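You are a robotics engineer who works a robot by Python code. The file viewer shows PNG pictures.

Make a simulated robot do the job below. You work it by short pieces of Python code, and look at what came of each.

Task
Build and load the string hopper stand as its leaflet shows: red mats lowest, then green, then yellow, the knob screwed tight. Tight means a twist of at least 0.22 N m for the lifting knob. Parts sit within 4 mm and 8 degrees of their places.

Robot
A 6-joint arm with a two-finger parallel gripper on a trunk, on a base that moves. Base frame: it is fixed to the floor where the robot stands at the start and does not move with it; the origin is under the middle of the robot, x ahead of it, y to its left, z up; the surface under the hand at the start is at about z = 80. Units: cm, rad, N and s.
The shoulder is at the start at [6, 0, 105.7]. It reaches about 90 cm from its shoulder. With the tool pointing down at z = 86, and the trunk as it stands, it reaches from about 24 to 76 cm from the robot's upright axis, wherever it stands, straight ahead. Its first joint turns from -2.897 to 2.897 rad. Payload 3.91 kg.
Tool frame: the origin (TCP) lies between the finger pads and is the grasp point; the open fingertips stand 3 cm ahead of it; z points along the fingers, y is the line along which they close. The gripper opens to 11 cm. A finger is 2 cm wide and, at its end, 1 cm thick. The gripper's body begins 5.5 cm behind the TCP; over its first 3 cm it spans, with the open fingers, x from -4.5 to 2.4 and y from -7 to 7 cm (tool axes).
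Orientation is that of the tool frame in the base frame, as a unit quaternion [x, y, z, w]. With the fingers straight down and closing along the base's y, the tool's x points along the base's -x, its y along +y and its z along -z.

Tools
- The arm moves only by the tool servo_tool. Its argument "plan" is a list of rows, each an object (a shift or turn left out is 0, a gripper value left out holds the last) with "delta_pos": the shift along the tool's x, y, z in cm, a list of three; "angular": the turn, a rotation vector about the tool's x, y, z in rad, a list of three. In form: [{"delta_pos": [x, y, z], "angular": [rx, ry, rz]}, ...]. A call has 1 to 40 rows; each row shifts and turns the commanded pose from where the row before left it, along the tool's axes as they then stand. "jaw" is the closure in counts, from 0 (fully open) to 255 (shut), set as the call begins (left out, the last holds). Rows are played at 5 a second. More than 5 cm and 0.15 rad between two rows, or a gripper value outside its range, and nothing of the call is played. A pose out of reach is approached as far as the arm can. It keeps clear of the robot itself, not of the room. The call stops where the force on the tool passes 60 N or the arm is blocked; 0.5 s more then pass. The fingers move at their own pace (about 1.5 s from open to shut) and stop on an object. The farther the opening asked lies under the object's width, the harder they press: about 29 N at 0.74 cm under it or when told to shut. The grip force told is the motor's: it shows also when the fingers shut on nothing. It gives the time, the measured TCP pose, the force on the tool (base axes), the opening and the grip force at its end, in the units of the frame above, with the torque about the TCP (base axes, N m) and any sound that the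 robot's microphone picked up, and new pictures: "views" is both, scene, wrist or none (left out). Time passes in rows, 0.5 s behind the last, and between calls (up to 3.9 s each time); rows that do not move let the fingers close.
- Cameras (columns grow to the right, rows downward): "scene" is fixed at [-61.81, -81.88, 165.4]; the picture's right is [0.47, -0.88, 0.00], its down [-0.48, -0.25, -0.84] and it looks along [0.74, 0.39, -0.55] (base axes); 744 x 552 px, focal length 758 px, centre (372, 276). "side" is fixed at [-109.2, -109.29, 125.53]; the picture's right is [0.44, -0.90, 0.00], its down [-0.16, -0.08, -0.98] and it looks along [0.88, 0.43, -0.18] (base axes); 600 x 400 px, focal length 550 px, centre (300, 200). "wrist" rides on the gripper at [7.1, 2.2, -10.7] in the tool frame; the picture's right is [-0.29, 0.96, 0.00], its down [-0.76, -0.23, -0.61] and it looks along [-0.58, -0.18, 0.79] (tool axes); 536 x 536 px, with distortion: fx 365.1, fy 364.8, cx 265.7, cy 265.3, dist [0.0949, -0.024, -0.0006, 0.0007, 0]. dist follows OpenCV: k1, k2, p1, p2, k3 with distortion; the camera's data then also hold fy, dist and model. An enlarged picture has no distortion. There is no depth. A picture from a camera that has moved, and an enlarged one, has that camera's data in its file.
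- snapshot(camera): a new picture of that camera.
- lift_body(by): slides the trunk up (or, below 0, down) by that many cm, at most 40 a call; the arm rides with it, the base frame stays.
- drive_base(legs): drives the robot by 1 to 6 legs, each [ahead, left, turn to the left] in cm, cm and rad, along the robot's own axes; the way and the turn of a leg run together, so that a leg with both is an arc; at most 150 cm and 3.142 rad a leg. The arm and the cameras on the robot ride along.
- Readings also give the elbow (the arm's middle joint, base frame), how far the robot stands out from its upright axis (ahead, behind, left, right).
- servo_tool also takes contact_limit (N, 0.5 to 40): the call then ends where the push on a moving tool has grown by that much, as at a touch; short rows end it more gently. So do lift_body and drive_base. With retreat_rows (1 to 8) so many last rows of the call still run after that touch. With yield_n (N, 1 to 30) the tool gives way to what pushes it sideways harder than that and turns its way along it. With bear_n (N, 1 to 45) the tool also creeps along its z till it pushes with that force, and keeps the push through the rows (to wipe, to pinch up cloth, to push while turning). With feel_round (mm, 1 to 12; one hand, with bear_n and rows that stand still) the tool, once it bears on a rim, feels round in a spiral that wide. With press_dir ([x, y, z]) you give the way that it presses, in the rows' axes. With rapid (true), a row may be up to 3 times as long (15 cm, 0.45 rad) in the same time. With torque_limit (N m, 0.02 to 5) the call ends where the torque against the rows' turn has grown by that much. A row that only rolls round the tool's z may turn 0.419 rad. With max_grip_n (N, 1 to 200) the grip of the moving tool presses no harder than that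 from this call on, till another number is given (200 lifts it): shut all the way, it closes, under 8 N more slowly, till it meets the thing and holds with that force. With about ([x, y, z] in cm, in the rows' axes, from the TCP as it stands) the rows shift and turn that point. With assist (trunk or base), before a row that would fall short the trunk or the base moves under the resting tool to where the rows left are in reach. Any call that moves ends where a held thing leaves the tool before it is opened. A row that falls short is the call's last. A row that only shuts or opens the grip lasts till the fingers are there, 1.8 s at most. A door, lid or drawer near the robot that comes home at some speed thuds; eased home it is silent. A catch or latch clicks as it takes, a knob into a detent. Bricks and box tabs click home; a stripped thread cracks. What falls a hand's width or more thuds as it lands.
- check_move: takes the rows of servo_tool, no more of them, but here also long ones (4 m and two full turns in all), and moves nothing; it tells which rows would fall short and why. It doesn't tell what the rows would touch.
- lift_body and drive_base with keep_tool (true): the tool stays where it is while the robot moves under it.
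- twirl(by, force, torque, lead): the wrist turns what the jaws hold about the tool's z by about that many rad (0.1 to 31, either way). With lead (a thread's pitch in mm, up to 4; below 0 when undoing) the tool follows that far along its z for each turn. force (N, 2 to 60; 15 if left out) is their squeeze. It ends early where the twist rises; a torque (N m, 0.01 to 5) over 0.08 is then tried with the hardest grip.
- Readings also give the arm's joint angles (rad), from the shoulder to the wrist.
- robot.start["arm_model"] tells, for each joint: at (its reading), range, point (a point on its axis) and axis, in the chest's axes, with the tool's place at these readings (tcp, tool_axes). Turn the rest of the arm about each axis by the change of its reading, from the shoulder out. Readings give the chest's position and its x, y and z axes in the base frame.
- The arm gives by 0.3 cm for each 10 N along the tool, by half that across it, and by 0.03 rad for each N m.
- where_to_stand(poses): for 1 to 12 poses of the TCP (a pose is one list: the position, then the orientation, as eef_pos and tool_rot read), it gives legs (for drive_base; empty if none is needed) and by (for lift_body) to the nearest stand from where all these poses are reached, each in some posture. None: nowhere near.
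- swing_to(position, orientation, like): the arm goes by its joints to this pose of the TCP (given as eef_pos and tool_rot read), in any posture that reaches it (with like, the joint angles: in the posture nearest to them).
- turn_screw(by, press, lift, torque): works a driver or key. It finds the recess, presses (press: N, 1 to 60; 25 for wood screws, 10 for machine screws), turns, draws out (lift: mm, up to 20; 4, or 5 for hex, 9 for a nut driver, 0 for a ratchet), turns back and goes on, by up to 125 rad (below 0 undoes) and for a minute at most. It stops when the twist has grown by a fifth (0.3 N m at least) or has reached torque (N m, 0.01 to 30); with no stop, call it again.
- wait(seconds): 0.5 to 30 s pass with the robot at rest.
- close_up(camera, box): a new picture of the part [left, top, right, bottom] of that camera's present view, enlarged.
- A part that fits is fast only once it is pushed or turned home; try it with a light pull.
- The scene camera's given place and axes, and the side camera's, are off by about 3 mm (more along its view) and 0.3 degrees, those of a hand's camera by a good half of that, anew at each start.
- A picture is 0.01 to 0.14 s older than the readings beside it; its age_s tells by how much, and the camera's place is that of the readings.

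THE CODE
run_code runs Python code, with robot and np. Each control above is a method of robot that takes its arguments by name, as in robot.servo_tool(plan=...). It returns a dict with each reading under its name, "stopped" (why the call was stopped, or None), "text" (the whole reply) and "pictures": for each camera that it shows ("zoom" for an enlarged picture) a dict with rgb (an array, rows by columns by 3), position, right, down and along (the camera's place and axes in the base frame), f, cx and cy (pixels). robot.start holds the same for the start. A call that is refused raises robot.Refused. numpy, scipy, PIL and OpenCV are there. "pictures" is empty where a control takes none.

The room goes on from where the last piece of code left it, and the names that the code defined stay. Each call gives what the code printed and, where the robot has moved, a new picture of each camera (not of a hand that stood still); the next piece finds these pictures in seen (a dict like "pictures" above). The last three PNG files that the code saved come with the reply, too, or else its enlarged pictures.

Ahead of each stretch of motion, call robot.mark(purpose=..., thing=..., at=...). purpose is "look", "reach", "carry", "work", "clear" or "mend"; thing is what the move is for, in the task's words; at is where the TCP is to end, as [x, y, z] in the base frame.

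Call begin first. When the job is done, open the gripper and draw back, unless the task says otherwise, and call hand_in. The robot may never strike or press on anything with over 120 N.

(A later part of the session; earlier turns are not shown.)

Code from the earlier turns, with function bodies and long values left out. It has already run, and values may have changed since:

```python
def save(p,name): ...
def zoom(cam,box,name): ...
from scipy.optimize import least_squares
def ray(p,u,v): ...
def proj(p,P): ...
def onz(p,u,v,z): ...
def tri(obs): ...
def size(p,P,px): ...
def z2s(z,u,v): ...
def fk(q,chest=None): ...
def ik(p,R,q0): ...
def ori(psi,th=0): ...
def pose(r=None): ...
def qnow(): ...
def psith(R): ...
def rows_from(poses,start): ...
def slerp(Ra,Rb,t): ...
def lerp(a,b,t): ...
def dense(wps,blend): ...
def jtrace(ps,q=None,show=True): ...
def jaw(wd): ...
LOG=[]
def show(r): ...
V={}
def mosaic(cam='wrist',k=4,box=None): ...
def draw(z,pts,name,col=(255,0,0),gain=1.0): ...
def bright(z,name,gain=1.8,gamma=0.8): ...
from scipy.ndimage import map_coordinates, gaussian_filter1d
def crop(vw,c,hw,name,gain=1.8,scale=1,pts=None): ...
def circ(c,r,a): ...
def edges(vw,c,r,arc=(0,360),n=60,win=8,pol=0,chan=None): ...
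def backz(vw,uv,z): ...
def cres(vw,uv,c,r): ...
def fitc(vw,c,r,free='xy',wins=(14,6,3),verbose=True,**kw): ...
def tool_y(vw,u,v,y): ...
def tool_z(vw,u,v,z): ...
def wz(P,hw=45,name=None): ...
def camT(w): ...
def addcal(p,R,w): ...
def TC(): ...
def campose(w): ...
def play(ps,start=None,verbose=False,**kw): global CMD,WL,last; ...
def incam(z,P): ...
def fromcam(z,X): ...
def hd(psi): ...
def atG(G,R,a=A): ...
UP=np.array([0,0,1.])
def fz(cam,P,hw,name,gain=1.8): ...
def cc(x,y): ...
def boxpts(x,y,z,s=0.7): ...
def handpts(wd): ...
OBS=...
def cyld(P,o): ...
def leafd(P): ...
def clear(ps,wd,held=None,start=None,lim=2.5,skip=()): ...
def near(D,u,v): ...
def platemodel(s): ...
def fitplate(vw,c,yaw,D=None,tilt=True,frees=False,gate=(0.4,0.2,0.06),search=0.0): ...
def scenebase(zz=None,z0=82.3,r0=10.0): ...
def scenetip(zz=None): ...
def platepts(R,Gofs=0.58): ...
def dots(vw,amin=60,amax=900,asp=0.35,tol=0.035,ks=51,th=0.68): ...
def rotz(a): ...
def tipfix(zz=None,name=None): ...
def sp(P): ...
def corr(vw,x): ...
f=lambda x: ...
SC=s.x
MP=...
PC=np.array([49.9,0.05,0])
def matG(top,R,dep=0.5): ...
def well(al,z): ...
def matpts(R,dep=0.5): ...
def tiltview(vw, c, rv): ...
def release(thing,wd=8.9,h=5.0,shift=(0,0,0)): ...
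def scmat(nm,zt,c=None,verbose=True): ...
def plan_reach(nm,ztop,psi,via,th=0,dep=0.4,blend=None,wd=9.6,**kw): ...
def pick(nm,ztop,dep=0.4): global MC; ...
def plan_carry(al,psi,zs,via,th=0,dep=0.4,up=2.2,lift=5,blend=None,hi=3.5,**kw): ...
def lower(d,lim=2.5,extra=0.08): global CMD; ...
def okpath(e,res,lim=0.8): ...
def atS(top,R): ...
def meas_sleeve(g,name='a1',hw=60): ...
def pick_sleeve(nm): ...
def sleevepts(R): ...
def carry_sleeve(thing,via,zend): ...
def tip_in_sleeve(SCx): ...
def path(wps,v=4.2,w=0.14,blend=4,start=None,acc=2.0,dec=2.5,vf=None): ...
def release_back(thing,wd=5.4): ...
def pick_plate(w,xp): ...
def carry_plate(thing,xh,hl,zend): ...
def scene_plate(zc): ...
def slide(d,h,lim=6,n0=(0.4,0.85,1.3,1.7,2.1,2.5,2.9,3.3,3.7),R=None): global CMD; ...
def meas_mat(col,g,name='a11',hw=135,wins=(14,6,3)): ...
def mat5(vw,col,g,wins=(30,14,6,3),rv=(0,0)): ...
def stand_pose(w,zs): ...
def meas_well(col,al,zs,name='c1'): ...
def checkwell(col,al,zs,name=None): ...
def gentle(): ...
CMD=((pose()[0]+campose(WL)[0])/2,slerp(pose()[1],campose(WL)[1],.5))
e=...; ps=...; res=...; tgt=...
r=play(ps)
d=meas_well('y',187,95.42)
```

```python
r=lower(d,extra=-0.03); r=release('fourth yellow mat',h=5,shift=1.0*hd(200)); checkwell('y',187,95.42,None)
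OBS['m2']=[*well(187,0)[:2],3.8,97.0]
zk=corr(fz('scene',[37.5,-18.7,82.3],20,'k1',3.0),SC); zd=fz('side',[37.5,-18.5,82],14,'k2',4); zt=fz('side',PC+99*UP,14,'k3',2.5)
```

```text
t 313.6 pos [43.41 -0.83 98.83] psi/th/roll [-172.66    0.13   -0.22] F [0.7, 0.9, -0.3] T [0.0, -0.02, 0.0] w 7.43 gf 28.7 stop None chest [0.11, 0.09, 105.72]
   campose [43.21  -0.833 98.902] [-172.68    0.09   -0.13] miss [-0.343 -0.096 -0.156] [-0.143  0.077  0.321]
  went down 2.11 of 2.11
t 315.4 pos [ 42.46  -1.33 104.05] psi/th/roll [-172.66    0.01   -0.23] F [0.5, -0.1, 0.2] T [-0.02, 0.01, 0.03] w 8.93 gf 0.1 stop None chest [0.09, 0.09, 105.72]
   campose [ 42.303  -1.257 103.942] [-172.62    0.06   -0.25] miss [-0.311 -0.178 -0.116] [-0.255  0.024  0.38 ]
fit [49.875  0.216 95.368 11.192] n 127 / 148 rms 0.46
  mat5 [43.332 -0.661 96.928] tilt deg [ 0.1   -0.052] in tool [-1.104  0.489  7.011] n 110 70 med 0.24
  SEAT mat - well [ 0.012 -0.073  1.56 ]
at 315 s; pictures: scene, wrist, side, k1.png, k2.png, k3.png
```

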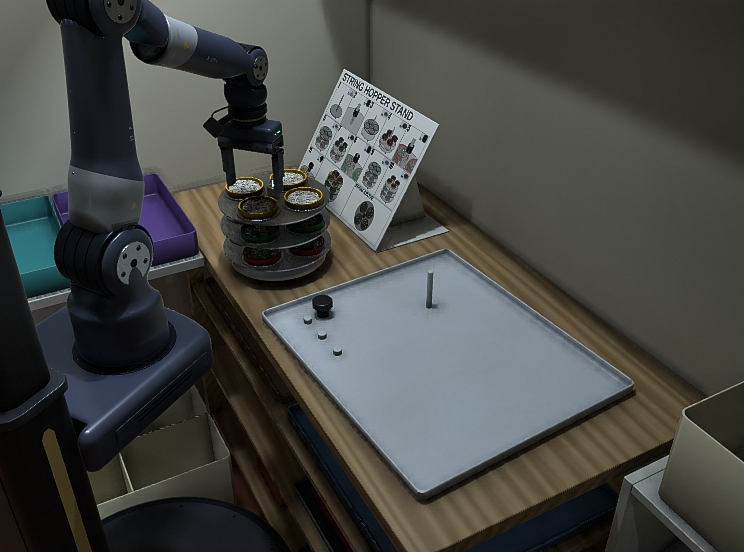

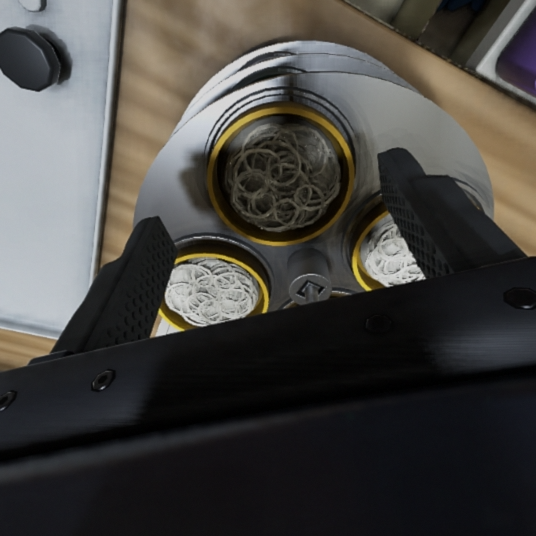

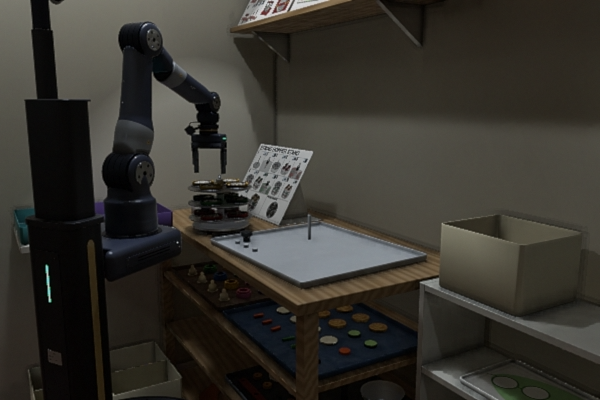

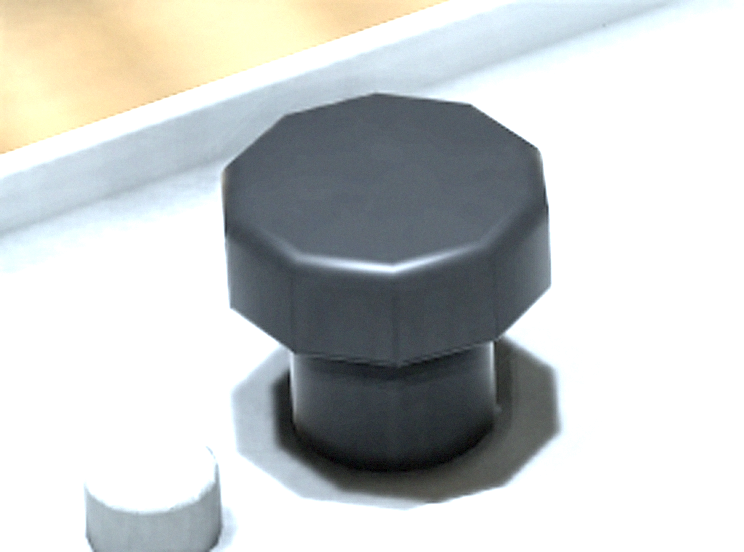

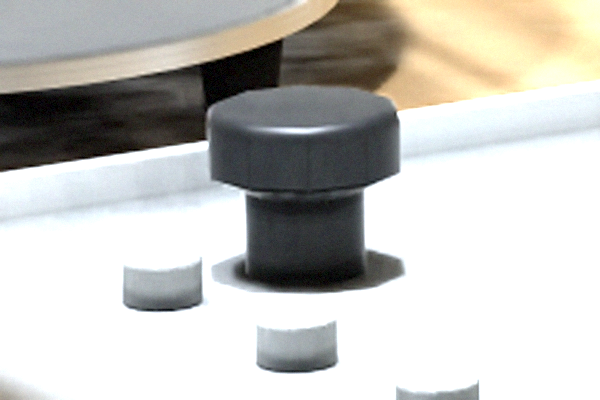

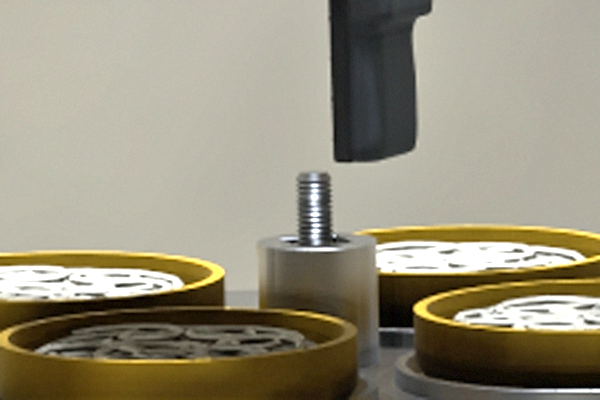

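```python
vs=[(376,93),(471,105),(540,151),(287,115),(224,168)]
for zz in(83.7,83.8):
    P=np.array([onz(zk,u,v,zz) for u,v in vs]); s=least_squares(lambda c:np.hypot(*(P[:,:2]-c[:2]).T)-c[2],[37.5,-18,2]); print(zz,s.x,np.degrees(np.arctan2(*(P[:,:2]-s.x[:2]).T[::-1]))%36)
wk=wz([37.5,-18.1,83],60,'k1'); bright(wk,'k1',3.5)
```

```text
83.7 [ 37.381 -18.291   1.945] [33.866 34.861 31.949 31.589 34.499]
83.8 [ 37.26  -18.368   1.943] [33.866 34.861 31.949 31.589 34.499]
at 315 s; pictures: k1.png
```

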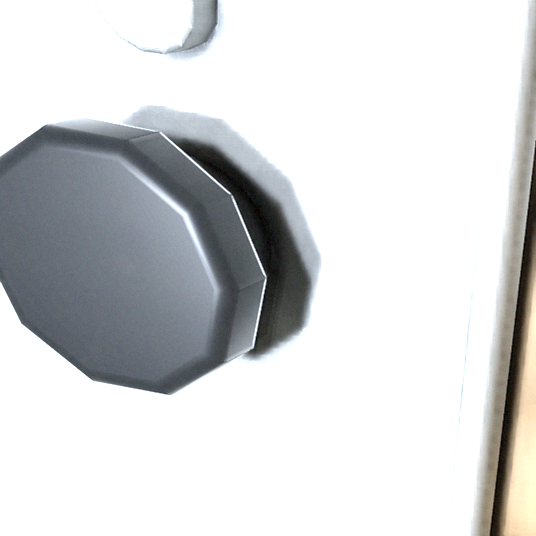

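```python
P=np.array([onz(wk,u,v,82.5) for u,v in[(160,131),(232,195),(266,276),(254,348)]]); s=least_squares(lambda c:np.hypot(*(P[:,:2]-c[:2]).T)-2.0,[37.5,-18]); print(s.x,np.degrees(np.arctan2(*(P[:,:2]-s.x[:2]).T[::-1]))%36,np.linalg.norm(np.diff(P,axis=0),axis=1))
OFF=np.array([0.12,0.1,0.13]); KN=np.array([37.33,-18.27,83.9]); OBS['knob']=[37.33,-18.27,2,83.9]; Rk=ori(213.3)
ps=path([(np.array([38,-13,104.]),ori(203)),(KN+OFF+np.array([0,0,12]),Rk),(KN+OFF+5.0*UP,Rk)],start=CMD,blend=[6,5],dec=3); Q,e=jtrace(ps); res=clear(ps,8.9,lim=4); okpath(e,res,1.5)
robot.mark(purpose='reach',thing='lifting knob',at=(KN+1.0*UP).tolist())
r=play(ps,jaw=jaw(5.2))
wk=wz(KN-1.2*UP,75,'k1'); crop(wk,(268,268),(268,268),'k1',gain=3,scale=2)
```

```text
[ 37.243 -18.307] [34.824 34.397 34.875 34.05 ] [1.252 1.216 1.265]
rows 10 maxerr 0.00 max dq [0.106 0.085 0.024 0.002 0.104 0.192] 
  min [ 0.035  0.242  1.728 -0.003  0.672 -1.106] max [ 0.526  0.587  1.882 -0.001  1.131 -0.161] end [ 0.526  0.587  1.882 -0.001  0.672 -1.106]
  clearance: finger-knob 3.2@10.0
t 317.8 pos [ 37.39 -18.5   88.94] psi/th/roll [-146.39   -0.08   -0.14] F [-0.1, 0.2, 0.0] T [0.0, 0.02, 0.01] w 5.22 gf 0.0 stop None chest [0.1, 0.05, 105.73]
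   campose [ 37.335 -18.437  88.854] [-146.55   -0.1    -0.03] miss [-0.115 -0.267 -0.176] [ 0.027 -0.104  0.15 ]
at 318 s; pictures: scene, wrist, side, k1.png
```

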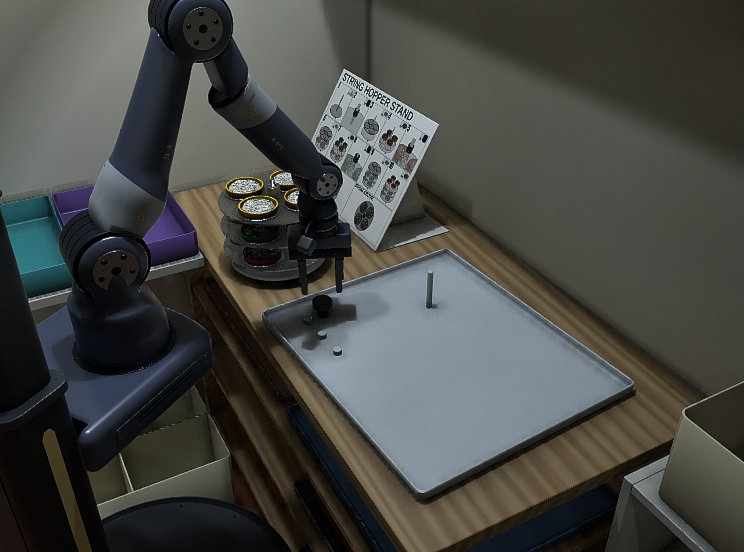

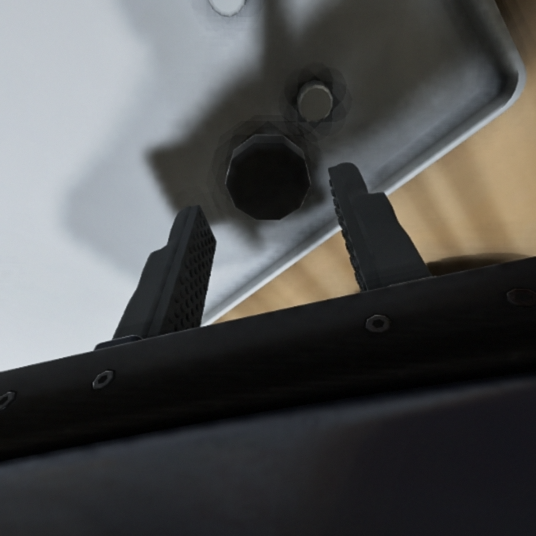

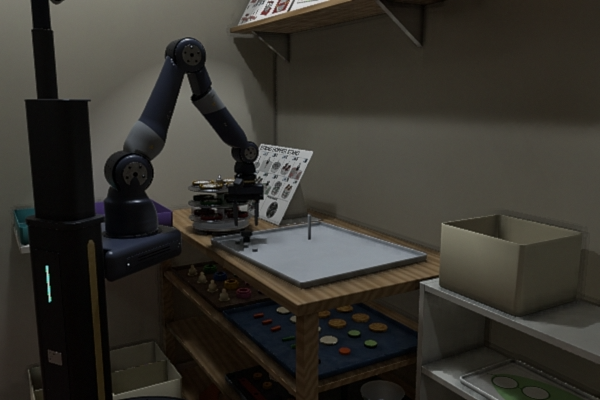

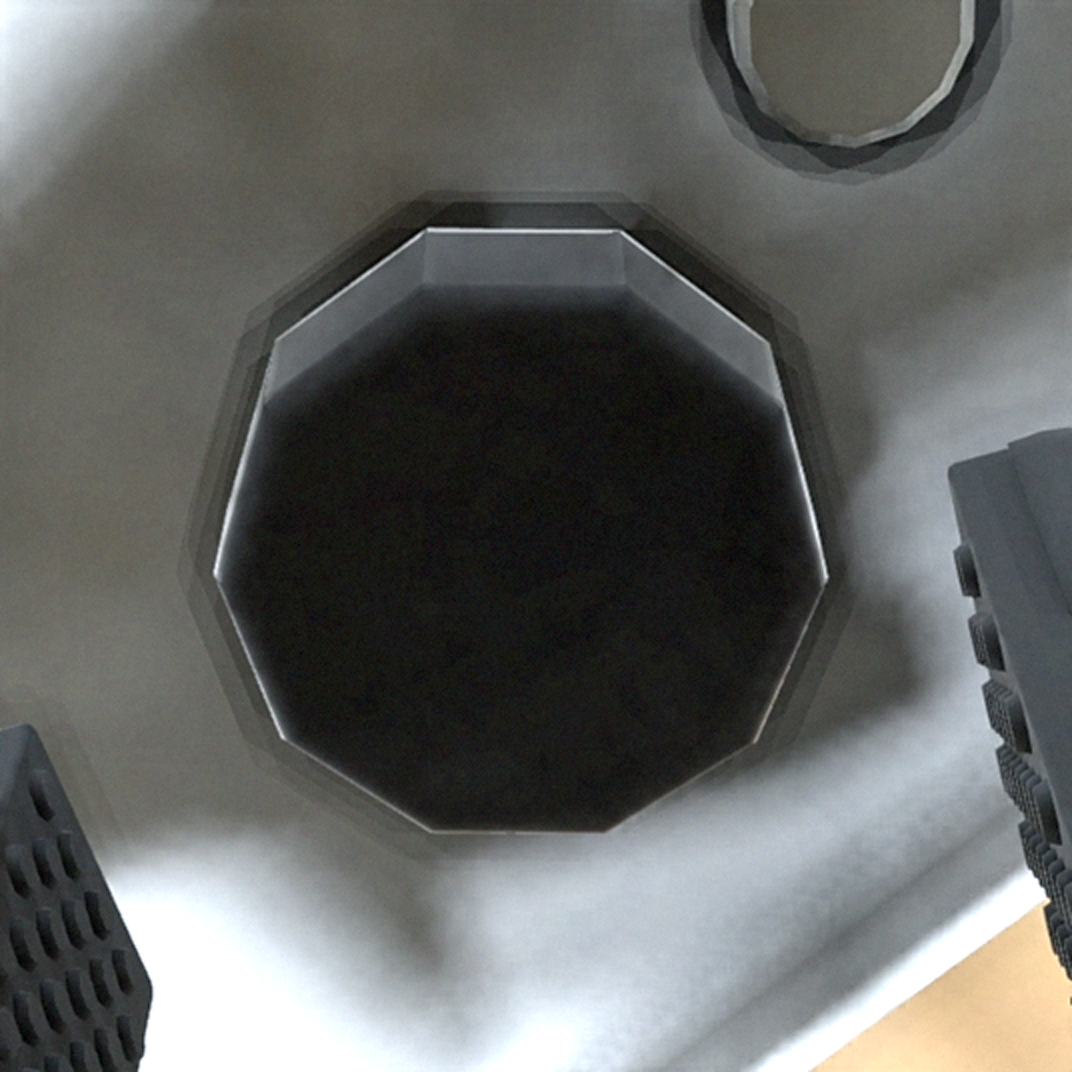

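```python
def fitknob(z,low,up,far,g,scale=2,Rk_=2.0,yaw=34.3):
    cv=lambda L:(np.array(L,float).reshape(-1,2)+.5)/scale-.5
    def verts(x,r,dz): a=np.radians(x[3]+36*np.arange(10)); return circ([x[0],x[1],x[2]+dz],r,a)
    def f(x):
        out=[]
        for L,r,dz in((low,Rk_,0),(up,Rk_,x[4]),(far,Rk_-x[5]*0.5,x[4]+x[5])):
            U=proj(z,verts(x,r,dz))
            for q in cv(L): out+=list(U[np.argmin(np.linalg.norm(U-q,axis=1))]-q)
        return np.r_[out,(x[5]-0.1)*5]
    s=least_squares(f,[*g,yaw,1.15,0.1]); print('  knob',s.x,'rms %.2f'%np.sqrt(np.mean(s.fun**2))); return s.x
L=[(425,229),(621,231),(767,340),(276,340)];U=[(214,577),(828,580),(265,404),(782,405),(422,285),(626,287)];F=[(283,738),(755,742),(431,832),(607,832)]
xk=fitknob(wk,L,U,F,[37.3,-18.3,82.5])
b,_=fitc(zk,[37.35,-18.25,80.5],1.2,'xy',wins=(20,8,4),arc=(140,290),pol=1)
p,R=campose(wk); print('in tool',R.T@(xk[:3]-p))
```

```text
knob [ 37.256 -18.311  82.689  34.307   1.079   0.047] rms 0.48
fit [ 37.275 -18.357  80.5     1.2  ] n 50 / 55 rms 0.53
in tool [0.008 0.152 6.165]
at 318 s; pictures: none, as the robot has not moved
```

```python
def cornersfit(z,obs,x0,free):
    x=np.array(x0,float)
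    def f(y):
        xx=x.copy(); xx[free]=y; out=[]
        for L,dz in zip(obs,(0,xx[4])):
            U=proj(z,circ([xx[0],xx[1],xx[2]+dz],xx[5],np.radians(xx[3]+36*np.arange(10))))
            for q in np.array(L,float): out+=list(U[np.argmin(np.linalg.norm(U-q,axis=1))]-q)
        return np.array(out)
    s=least_squares(f,x[free]); x[free]=s.x; print(x,'rms %.2f'%np.sqrt(np.mean(s.fun**2))); return x
cornersfit(zk,[[(231,307),(296,353),(398,367),(498,339),(551,286)],[(222,175),(226,238),(541,155),(548,210)]],[37.3,-18.3,82.5,34.3,1.1,2.0],[0,1,4,5])
zd=V['k2']; dist=(np.array([37.3,-18.3,82.5])-zd['position'])@zd['along']; print('side px/cm',zd['f']/dist, 'head width',190*dist/zd['f'],'neck',118*dist/zd['f'])
g=zk['rgb'].astype(float).mean(2); 
for row in(250,270,290): 
    gr=np.gradient(gaussian_filter1d(g[row],1.5)); a=200+gr[200:260].argmin(); b_=520+gr[520:570].argmax(); print(row,a,b_,(b_-a)*((np.array([37.3,-18.3,83])-zk['position'])@zk['along'])/zk['f'])
```

```text
[ 37.421 -18.274  82.5    34.3     1.053   1.99 ] rms 1.46
side px/cm 49.81056811887955 head width 3.8144515747449357 neck 2.368975188525802
250 224 551 3.8580616353955643
270 226 551 3.834464928145439
290 227 548 3.787271513645187
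at 318 s; pictures: none, as the robot has not moved
```

```python
R=CMD[1]; d=R@np.array([-0.08,0.012,3.95]); Rk=rotz(0.9)@R
ps=path([(CMD[0]+d*[1,1,0.4],Rk),(CMD[0]+d,Rk)],start=CMD,v=2.2,blend=1.0,acc=1.5,dec=2.5)
r=play(ps); assert not r['stopped'] and np.linalg.norm(r['wrist_force'])<4
wk2=wz(KN-1.0*UP,85,'k1'); crop(wk2,(268,268),(268,268),'k1',gain=3,scale=2)
```

```text
t 319.0 pos [ 37.26 -18.25  84.96] psi/th/roll [-145.7    -0.08   -0.14] F [0.0, 0.7, -0.7] T [0.04, 0.0, -0.01] w 5.22 gf 0.0 stop None chest [0.11, 0.04, 105.73]
   campose [ 37.292 -18.312  84.926] [-145.64   -0.11   -0.04] miss [-0.218 -0.196 -0.154] [ 0.03  -0.111  0.165]
at 319 s; pictures: scene, wrist, side, k1.png
```

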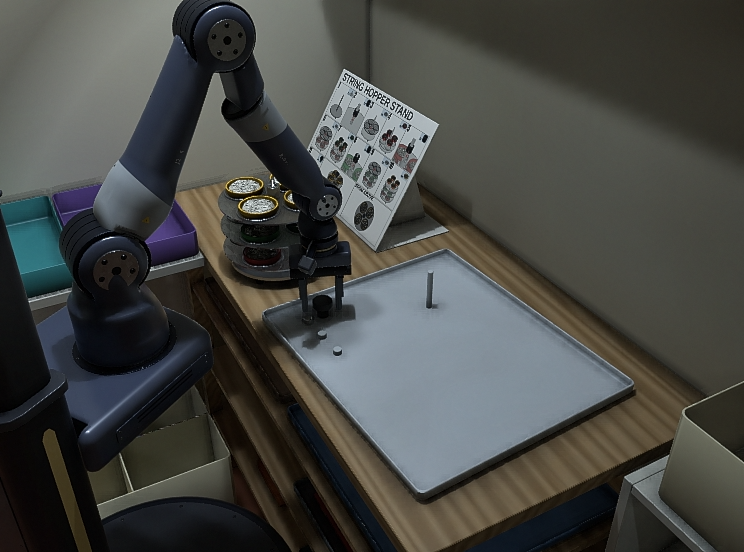

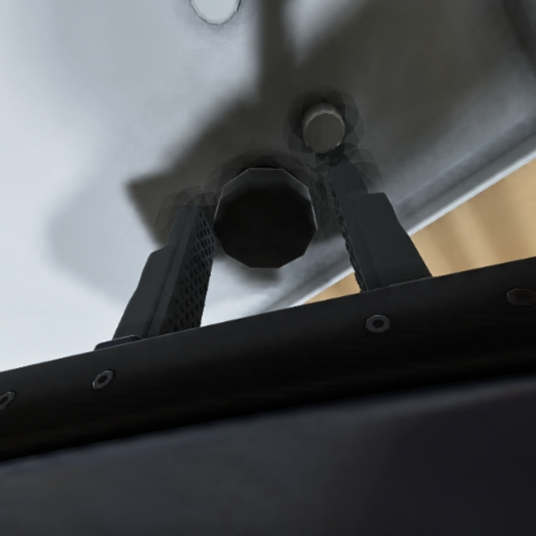

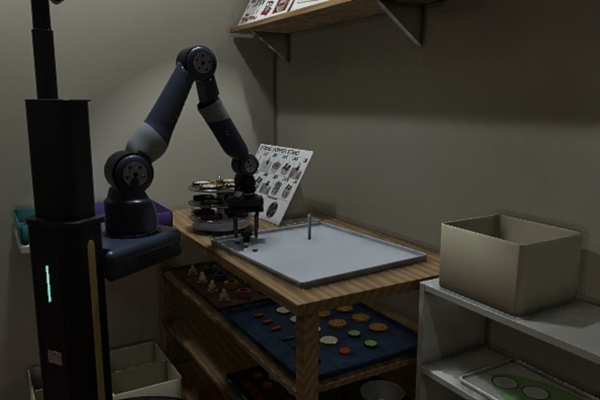

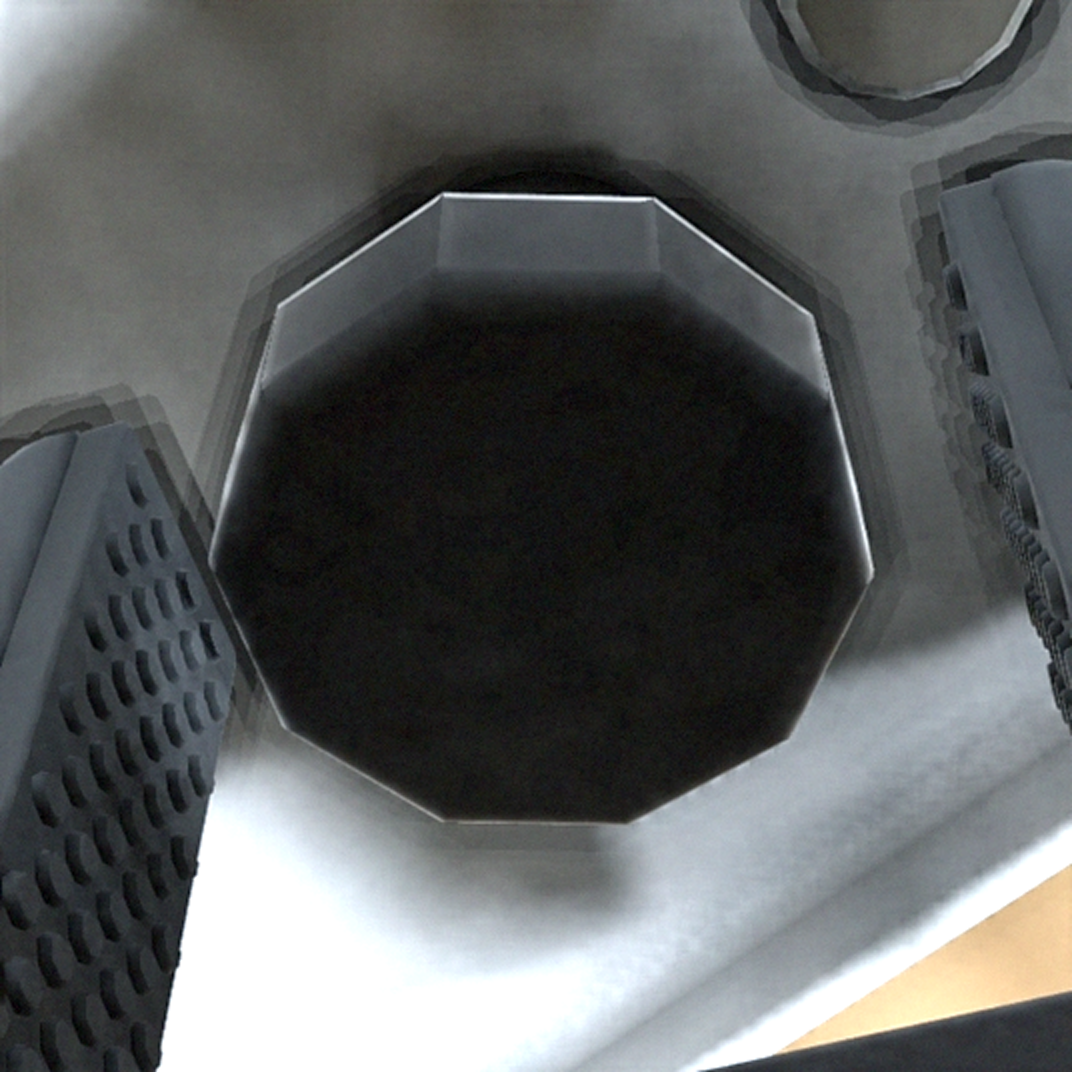

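```python
L=[(442,193),(654,197),(811,316),(279,306)];U=[(211,563),(874,575),(261,388),(830,398),(437,267),(660,271)];F=[(286,728),(790,740),(443,823),(630,825)]
p,R=campose(wk2)
for Rr in(2.0,2.02):
    xk=fitknob(wk2,L,U,F,[37.3,-18.3,82.6],Rk_=Rr); KT=R.T@(xk[:3]-p); print('in tool',KT)
xk=fitknob(wk2,L,U,F,[37.3,-18.3,82.6],Rk_=2.01); KT=R.T@(xk[:3]-p)
if abs(KT[0]-0.05)<0.1 and abs(KT[1]-0.14)<0.15:
    r=play([CMD],jaw=255,max_grip_n=200)
    wk3=wz(KN-1.0*UP,85,'k1'); crop(wk3,(268,268),(268,268),'k1',gain=3,scale=2)
```

```text
knob [ 37.177 -18.342  82.754  34.338   1.05    0.114] rms 0.73
in tool [0.116 0.042 2.172]
  knob [ 37.247 -18.32   82.625  34.338   1.061   0.115] rms 0.73
in tool [0.046 0.02  2.301]
  knob [ 37.212 -18.331  82.689  34.338   1.056   0.114] rms 0.73
t 320.3 pos [ 37.33 -18.41  84.92] psi/th/roll [-145.81    0.03   -0.11] F [-0.7, -1.6, 4.3] T [-0.05, -0.04, 0.01] w 3.82 gf 28.5 stop None chest [0.09, 0.04, 105.73]
   campose [ 37.259 -18.21   84.987] [-145.71   -0.03   -0.09] miss [-0.252 -0.094 -0.093] [-0.059 -0.074  0.086]
   >> mean force: [-0.66, 0.34, 1.6]
at 320 s; pictures: scene, wrist, side, k1.png
```

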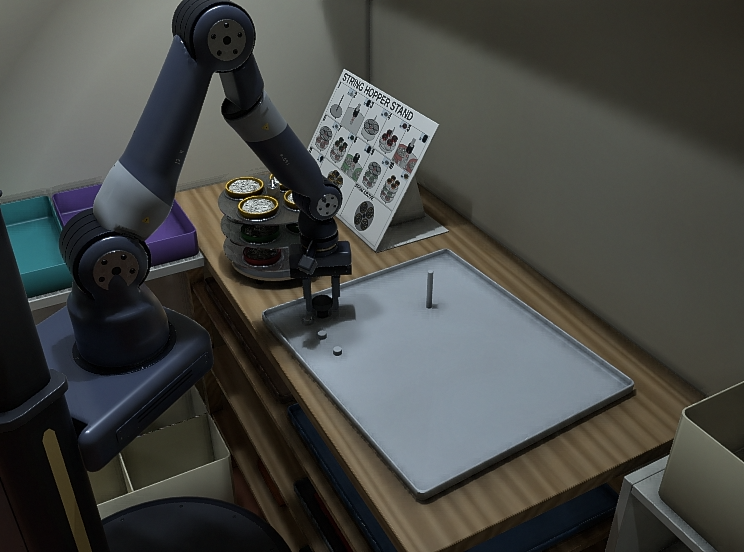

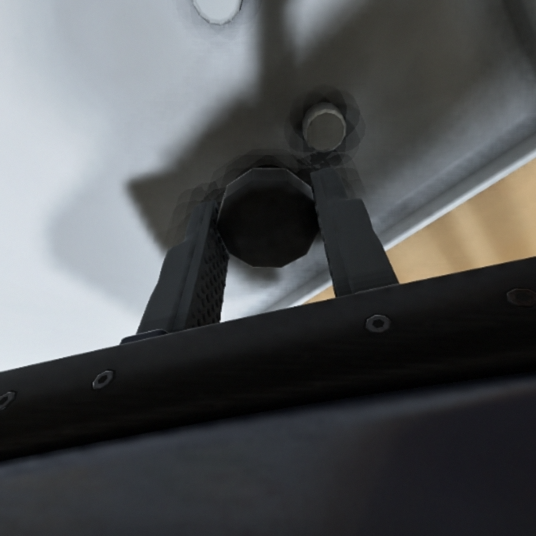

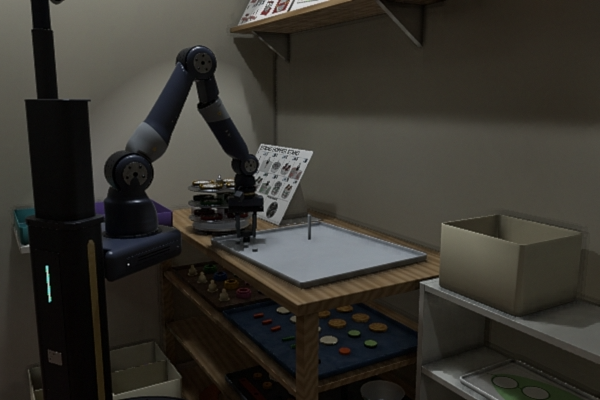

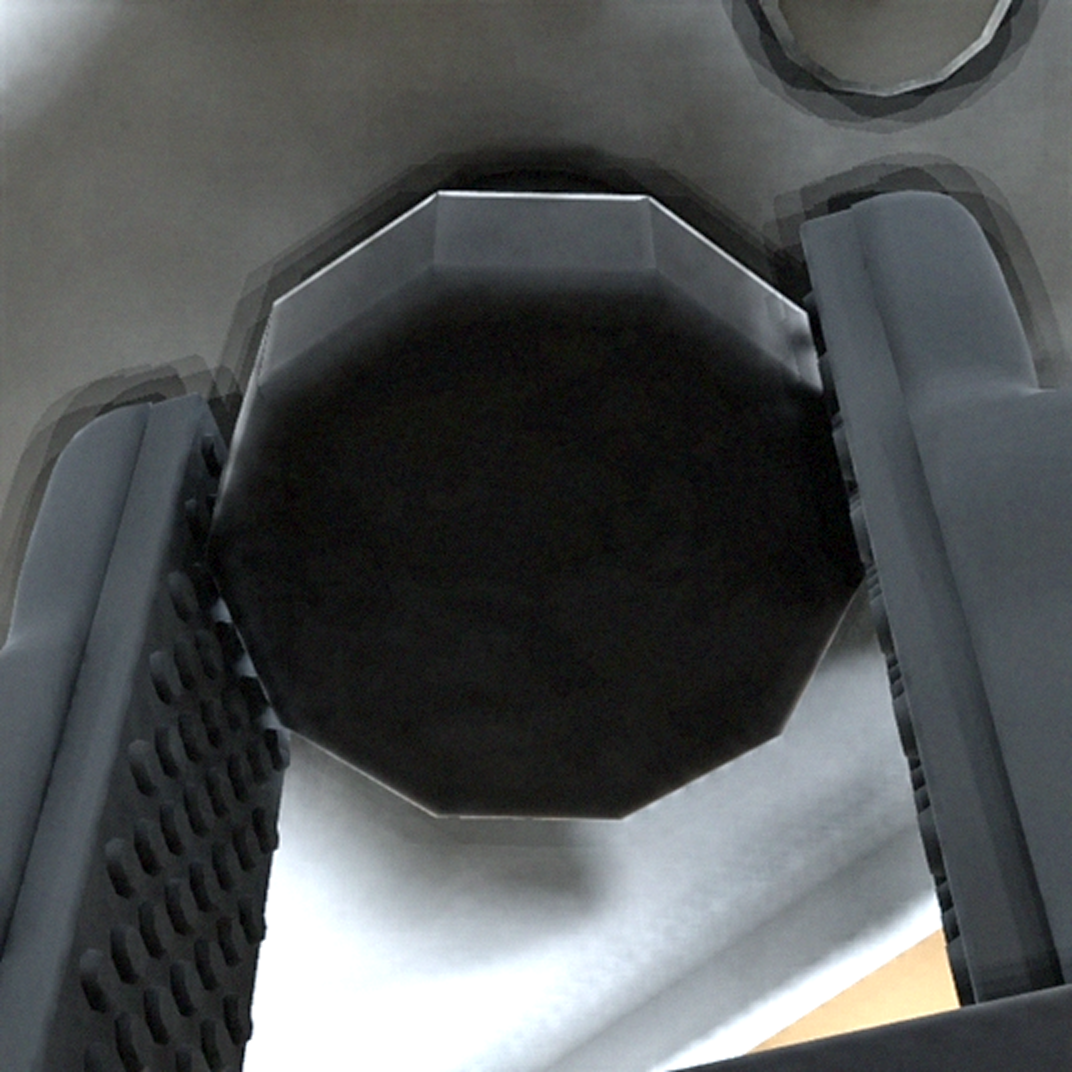

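```python
L=[(438,191),(648,197),(806,315),(274,303)];U=[(207,558),(866,572),(256,386),(433,265),(654,270)];F=[(281,724),(782,736),(438,818),(624,820)]
p,R=campose(wk3); xk=fitknob(wk3,L,U,F,[37.3,-18.3,82.6],Rk_=2.01); KT=R.T@(xk[:3]-p); print('in tool',KT); KC=incam(wk3,xk[:3])
del OBS['knob']; T=np.array([49.98+0.2,0.09+0.12,104.7])
a=np.linspace(0,6.3,30); kp=np.vstack([np.stack([r_*np.cos(a),r_*np.sin(a),0*a+z_],1) for r_,z_ in((1.2,4.45),(0.5,4.45),(2,2.3))])
ps=path([(CMD[0]+8*UP,Rk),(np.array([40,-13.5,107.5]),Rk),(T+2.6*UP,Rk),(T,Rk)],start=CMD,blend=[4,6,2],acc=3,dec=4,v=3.5,vf=gentle()); Q,e=jtrace(ps); res=clear(ps[:-2],3.8,held=kp); okpath(e,res,0.8)
robot.mark(purpose='carry',thing='lifting knob',at=(T-0.7*UP).tolist())
r=play(ps); assert not r['stopped']
w=mosaic(k=3); V['w11']=w; c,uv2=stand_pose(w,95.4); print('stand - knob',c-fromcam(w,KC))
crop(w,(804,600),(804,600),'c1',gain=1.8,pts=uv2,scale=0.7)
zs=fz('scene',PC+100*UP+[0,-.6,0],20,'e1',2.5); zd=fz('side',PC+100*UP,14,'e2',3)
```

```text
knob [ 37.161 -18.103  82.691  34.323   1.046   0.117] rms 0.75
in tool [0.021 0.147 2.295]
rows 16 maxerr 0.00 max dq [0.081 0.083 0.055 0.001 0.1   0.081] 
  min [-0.006  0.266  1.434 -0.001  0.555 -1.127] max [ 0.531  0.695  1.888  0.     1.28  -0.591] end [-0.006  0.464  1.46  -0.001  1.217 -0.591]
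  clearance: held-table 0.2@0.2, finger-table 1.6@0.2, held-post 2.3@14.0
t 324.3 pos [ 50.02   0.12 104.42] psi/th/roll [-145.7     0.03   -0.11] F [0.4, -0.1, -0.3] T [0.02, -0.02, -0.01] w 3.82 gf 29.0 stop None chest [0.12, 0.1, 105.72]
   campose [ 49.911   0.088 104.448] [-145.73   -0.      0.05] miss [-0.269 -0.122 -0.252] [0.043 0.029 0.072]
fit [49.821  0.126 95.375 11.192] n 125 / 161 rms 0.51
stand - knob [ 0.012 -0.074 -6.777]
at 324 s; pictures: scene, wrist, side, c1.png, e1.png, e2.png
```

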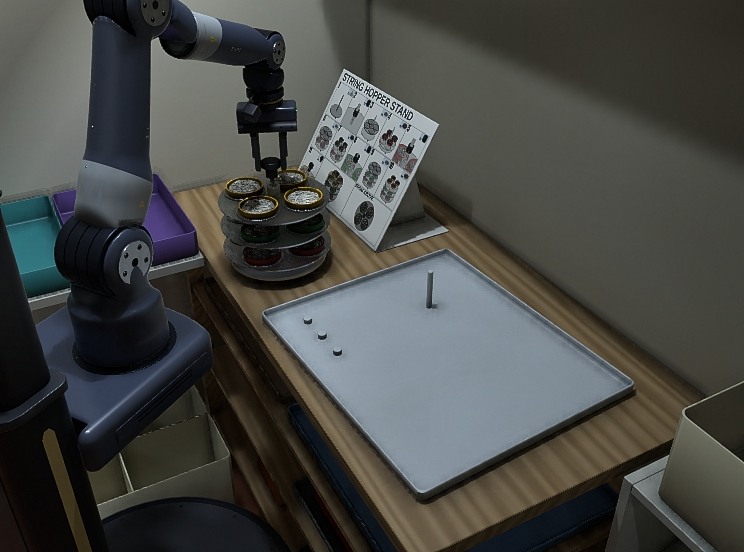

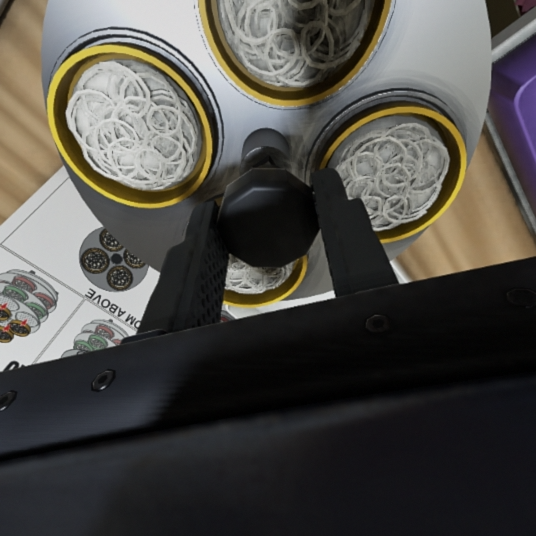

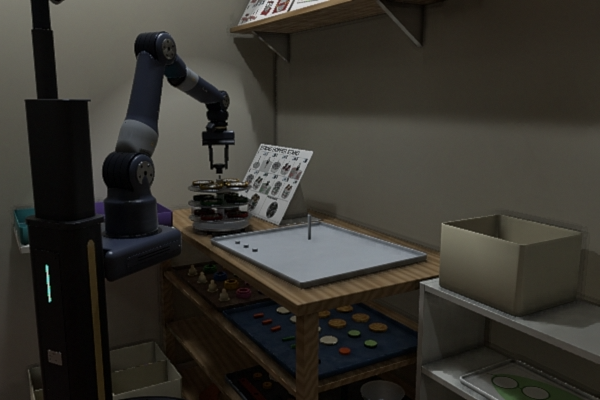

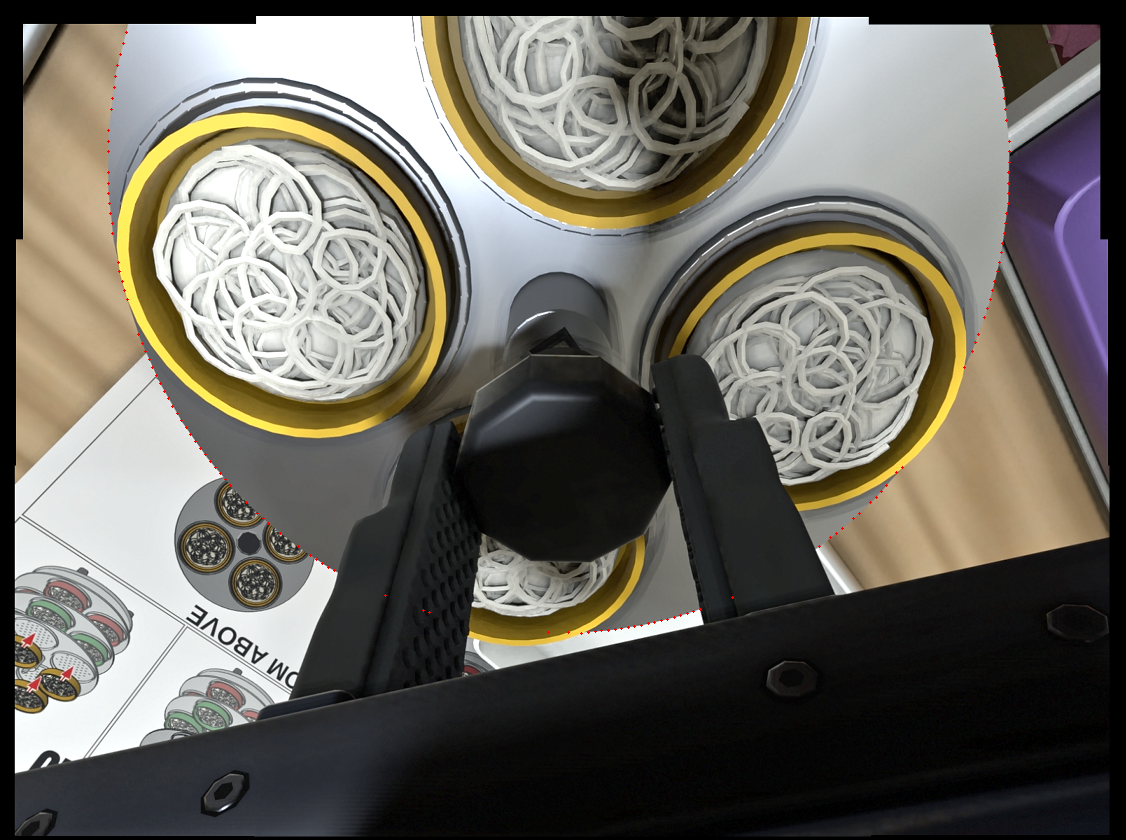

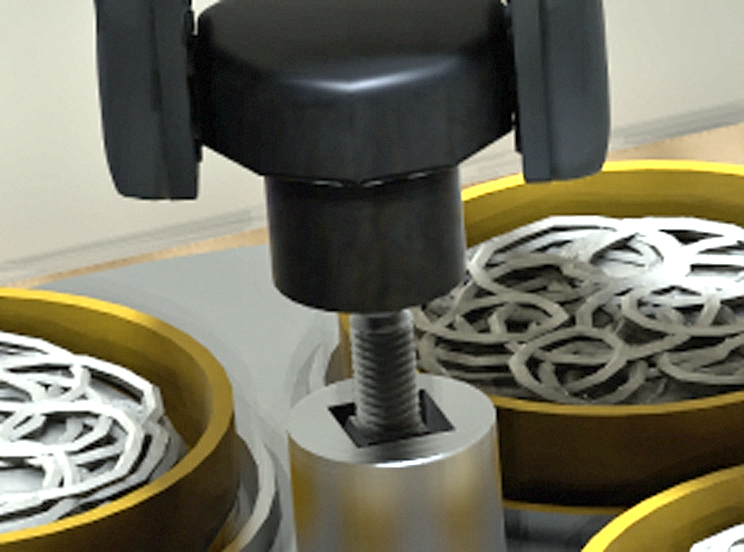

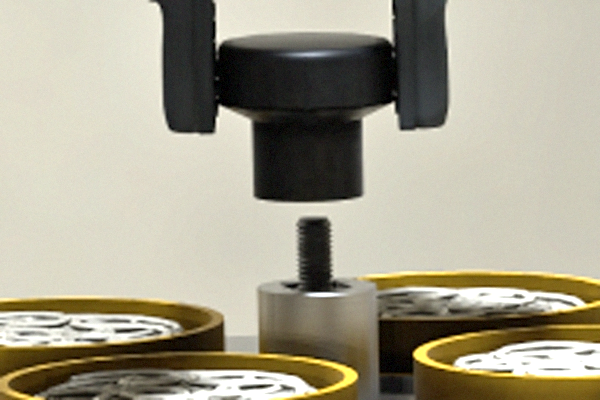

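```python
p0,R=CMD; dd=np.array([0.04,-0.11,0]); zb=(pose()[0][2]+campose(WL)[0][2])/2
ps=[(p0+dd*min(1,(i+1)/2)-h*UP,R) for i,h in enumerate([0.08,0.2,0.32,0.44,0.56,0.68,0.8,0.92,1.04,1.16,1.3])]
r=play(ps,contact_limit=4)
if r['stopped']: CMD=(np.r_[(p0+dd)[:2],(CMD[0][2]+pose()[0][2])/2+0.2],R)
print('down',zb-(pose()[0][2]+campose(WL)[0][2])/2)
def knobview(n='e2'):
    zd=fz('side',PC+100*UP,14,n,3); return zd
knobview()
```

```text
t 326.8 pos [ 50.05  -0.   103.28] psi/th/roll [-145.7    0.     0. ] F [0.0, 0.2, -0.5] T [0.03, -0.03, -0.03] w 3.82 gf 29.4 stop None chest [0.13, 0.1, 105.73]
   campose [ 49.896   0.043 103.245] [-145.64   -0.1    -0.06] miss [-0.324 -0.057 -0.155] [ 0.01  -0.117  0.163]
down 1.1713653672185842
at 327 s; pictures: scene, wrist, side, e2.png
```

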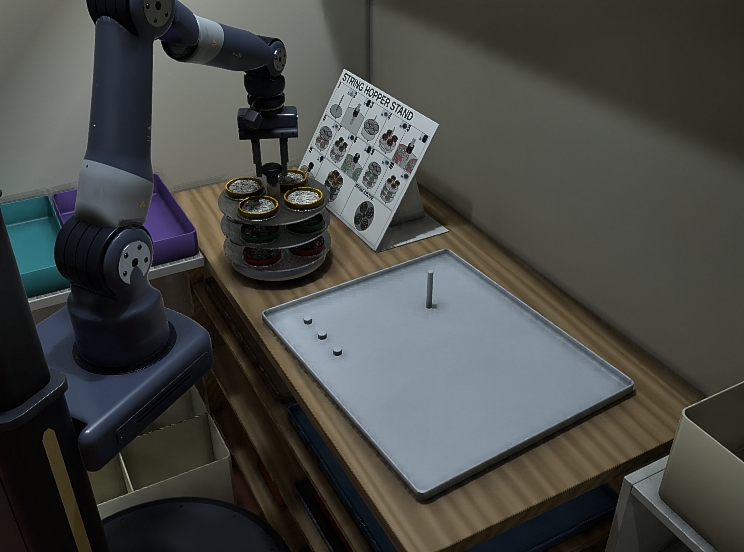

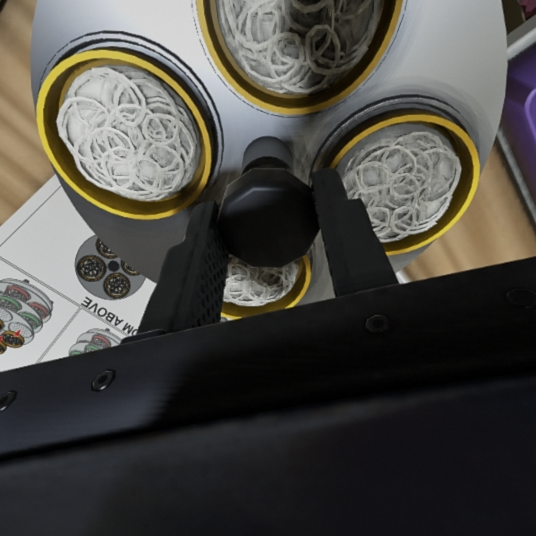

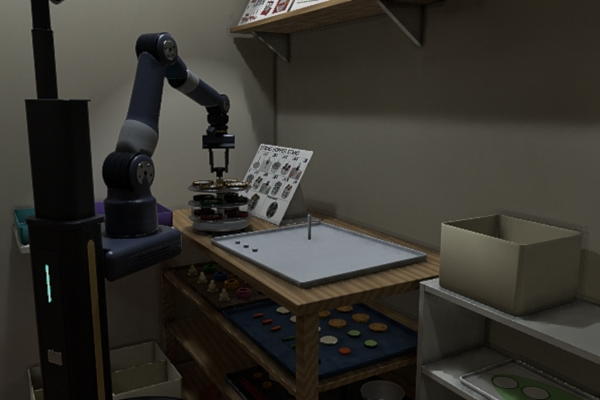

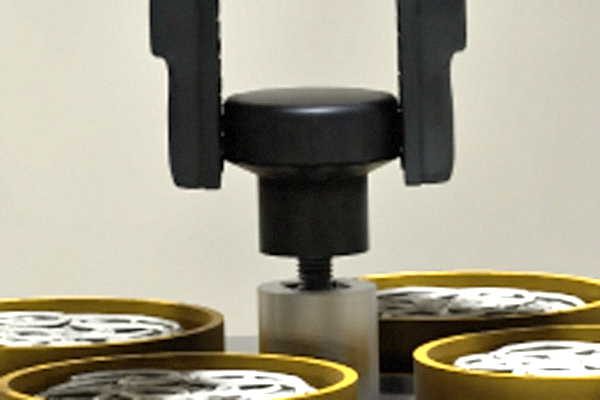

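```python
p0,R=CMD; zb=(pose()[0][2]+campose(WL)[0][2])/2
ps=[(p0-h*UP,R) for h in np.arange(0.1,0.95,0.1)]
r=play(ps,contact_limit=4)
if r['stopped']: CMD=(np.r_[p0[:2],(CMD[0][2]+pose()[0][2])/2+0.17],R)
print('down',zb-(pose()[0][2]+campose(WL)[0][2])/2)
knobview()
```

```text
t 328.2 pos [ 50.02   0.07 103.09] psi/th/roll [-145.7    -0.08   -0.14] F [1.1, 0.5, 0.0] T [-0.01, -0.08, 0.03] w 3.82 gf 28.8 stop stopped in row 5: the force on the tool changed by as much as was asked; the commanded pose now lies on the row's line, as far along as the tool got chest [0.13, 0.1, 105.72]
   campose [ 50.074   0.088 102.939] [-145.68   -0.1    -0.12] miss [-0.146 -0.012  0.439] [-0.044 -0.153  0.124]
   >> stopped in row 5: the force on the tool changed by as much as was asked; the commanded pose now lies on the row's line, as far along as the tool got
   CMD reset
down 0.2481472359783652
at 328 s; pictures: scene, wrist, side, e2.png
```

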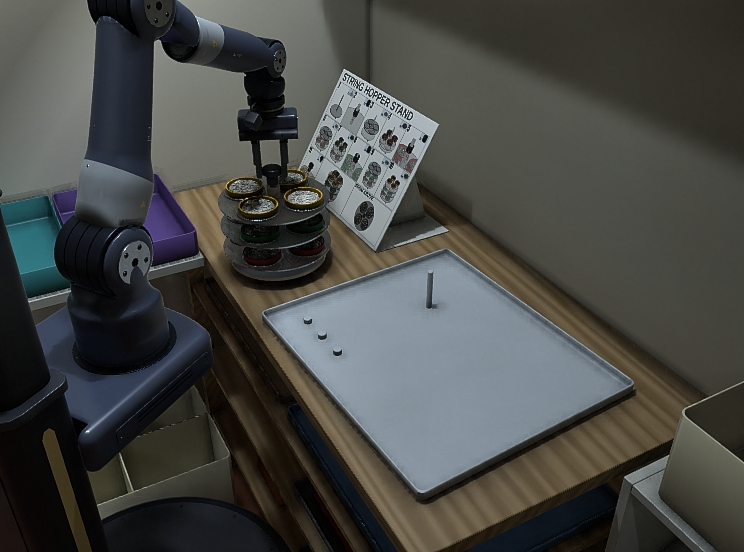

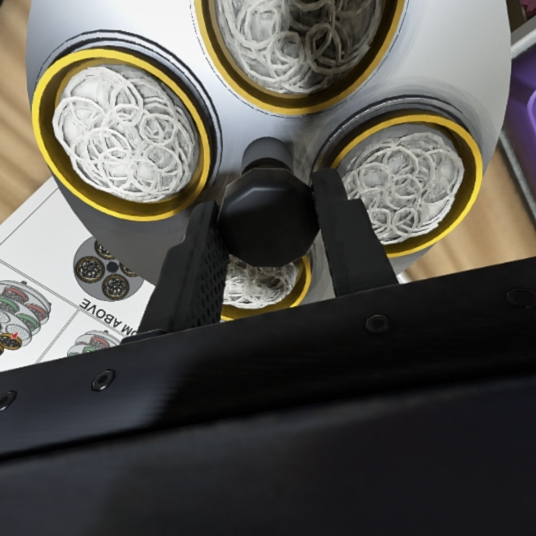

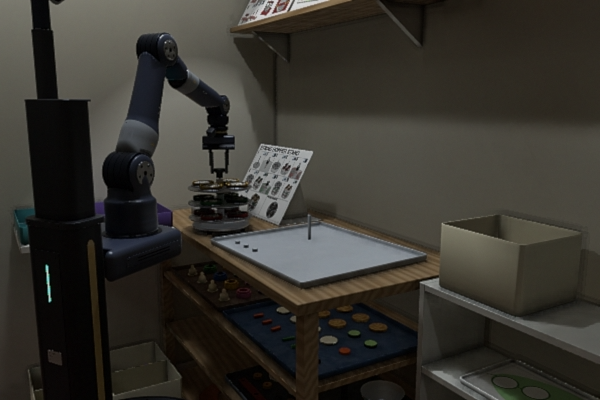

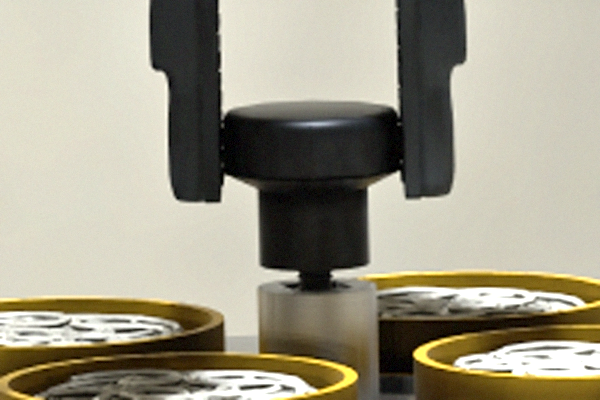

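```python
robot.mark(purpose='work',thing='lifting knob',at=(pose()[0]-0.5*UP).tolist())
r=robot.twirl(by=31,force=20,torque=0.32,lead=1.25); last=r; LOG.append(r); print(r['text'])
knobview(); zs=fz('scene',PC+91*UP,85,'e1',1.8)
```

```text
t: 387.0
eef_pos: [50.05, 0.05, 102.72]
tool_rot: [0.958, 0.285, 0.0, -0.008]
wrist_force: [-0.1, 0.0, -0.2]
mean force: [-0.09, 0.08, -0.42]
ft_torque: [0.01, 0.01, 0.01]
grip_width: 5.84
gripper_force: 0.1
joint angles: [0.009, 0.485, 0.0, 1.492, 0.017, 1.168, 2.546]
elbow: [20.32, -0.29, 139.36]
trunk travel left (down, up): [-49.7, 9.3]
robot x, y, heading: [0.29, -0.34, 0.004]
stands out: [59.7, 29.6, 29.6, 29.6]
chest position: [0.12, 0.09, 105.72]
chest axes: [[1.0, 0.0, -0.0007], [0.0, 1.0, -0.0004], [0.0007, 0.0004, 1.0]]
fingers rolled: 18.85
strokes: 7
at 387 s; pictures: scene, wrist, side, e2.png, e1.png
```

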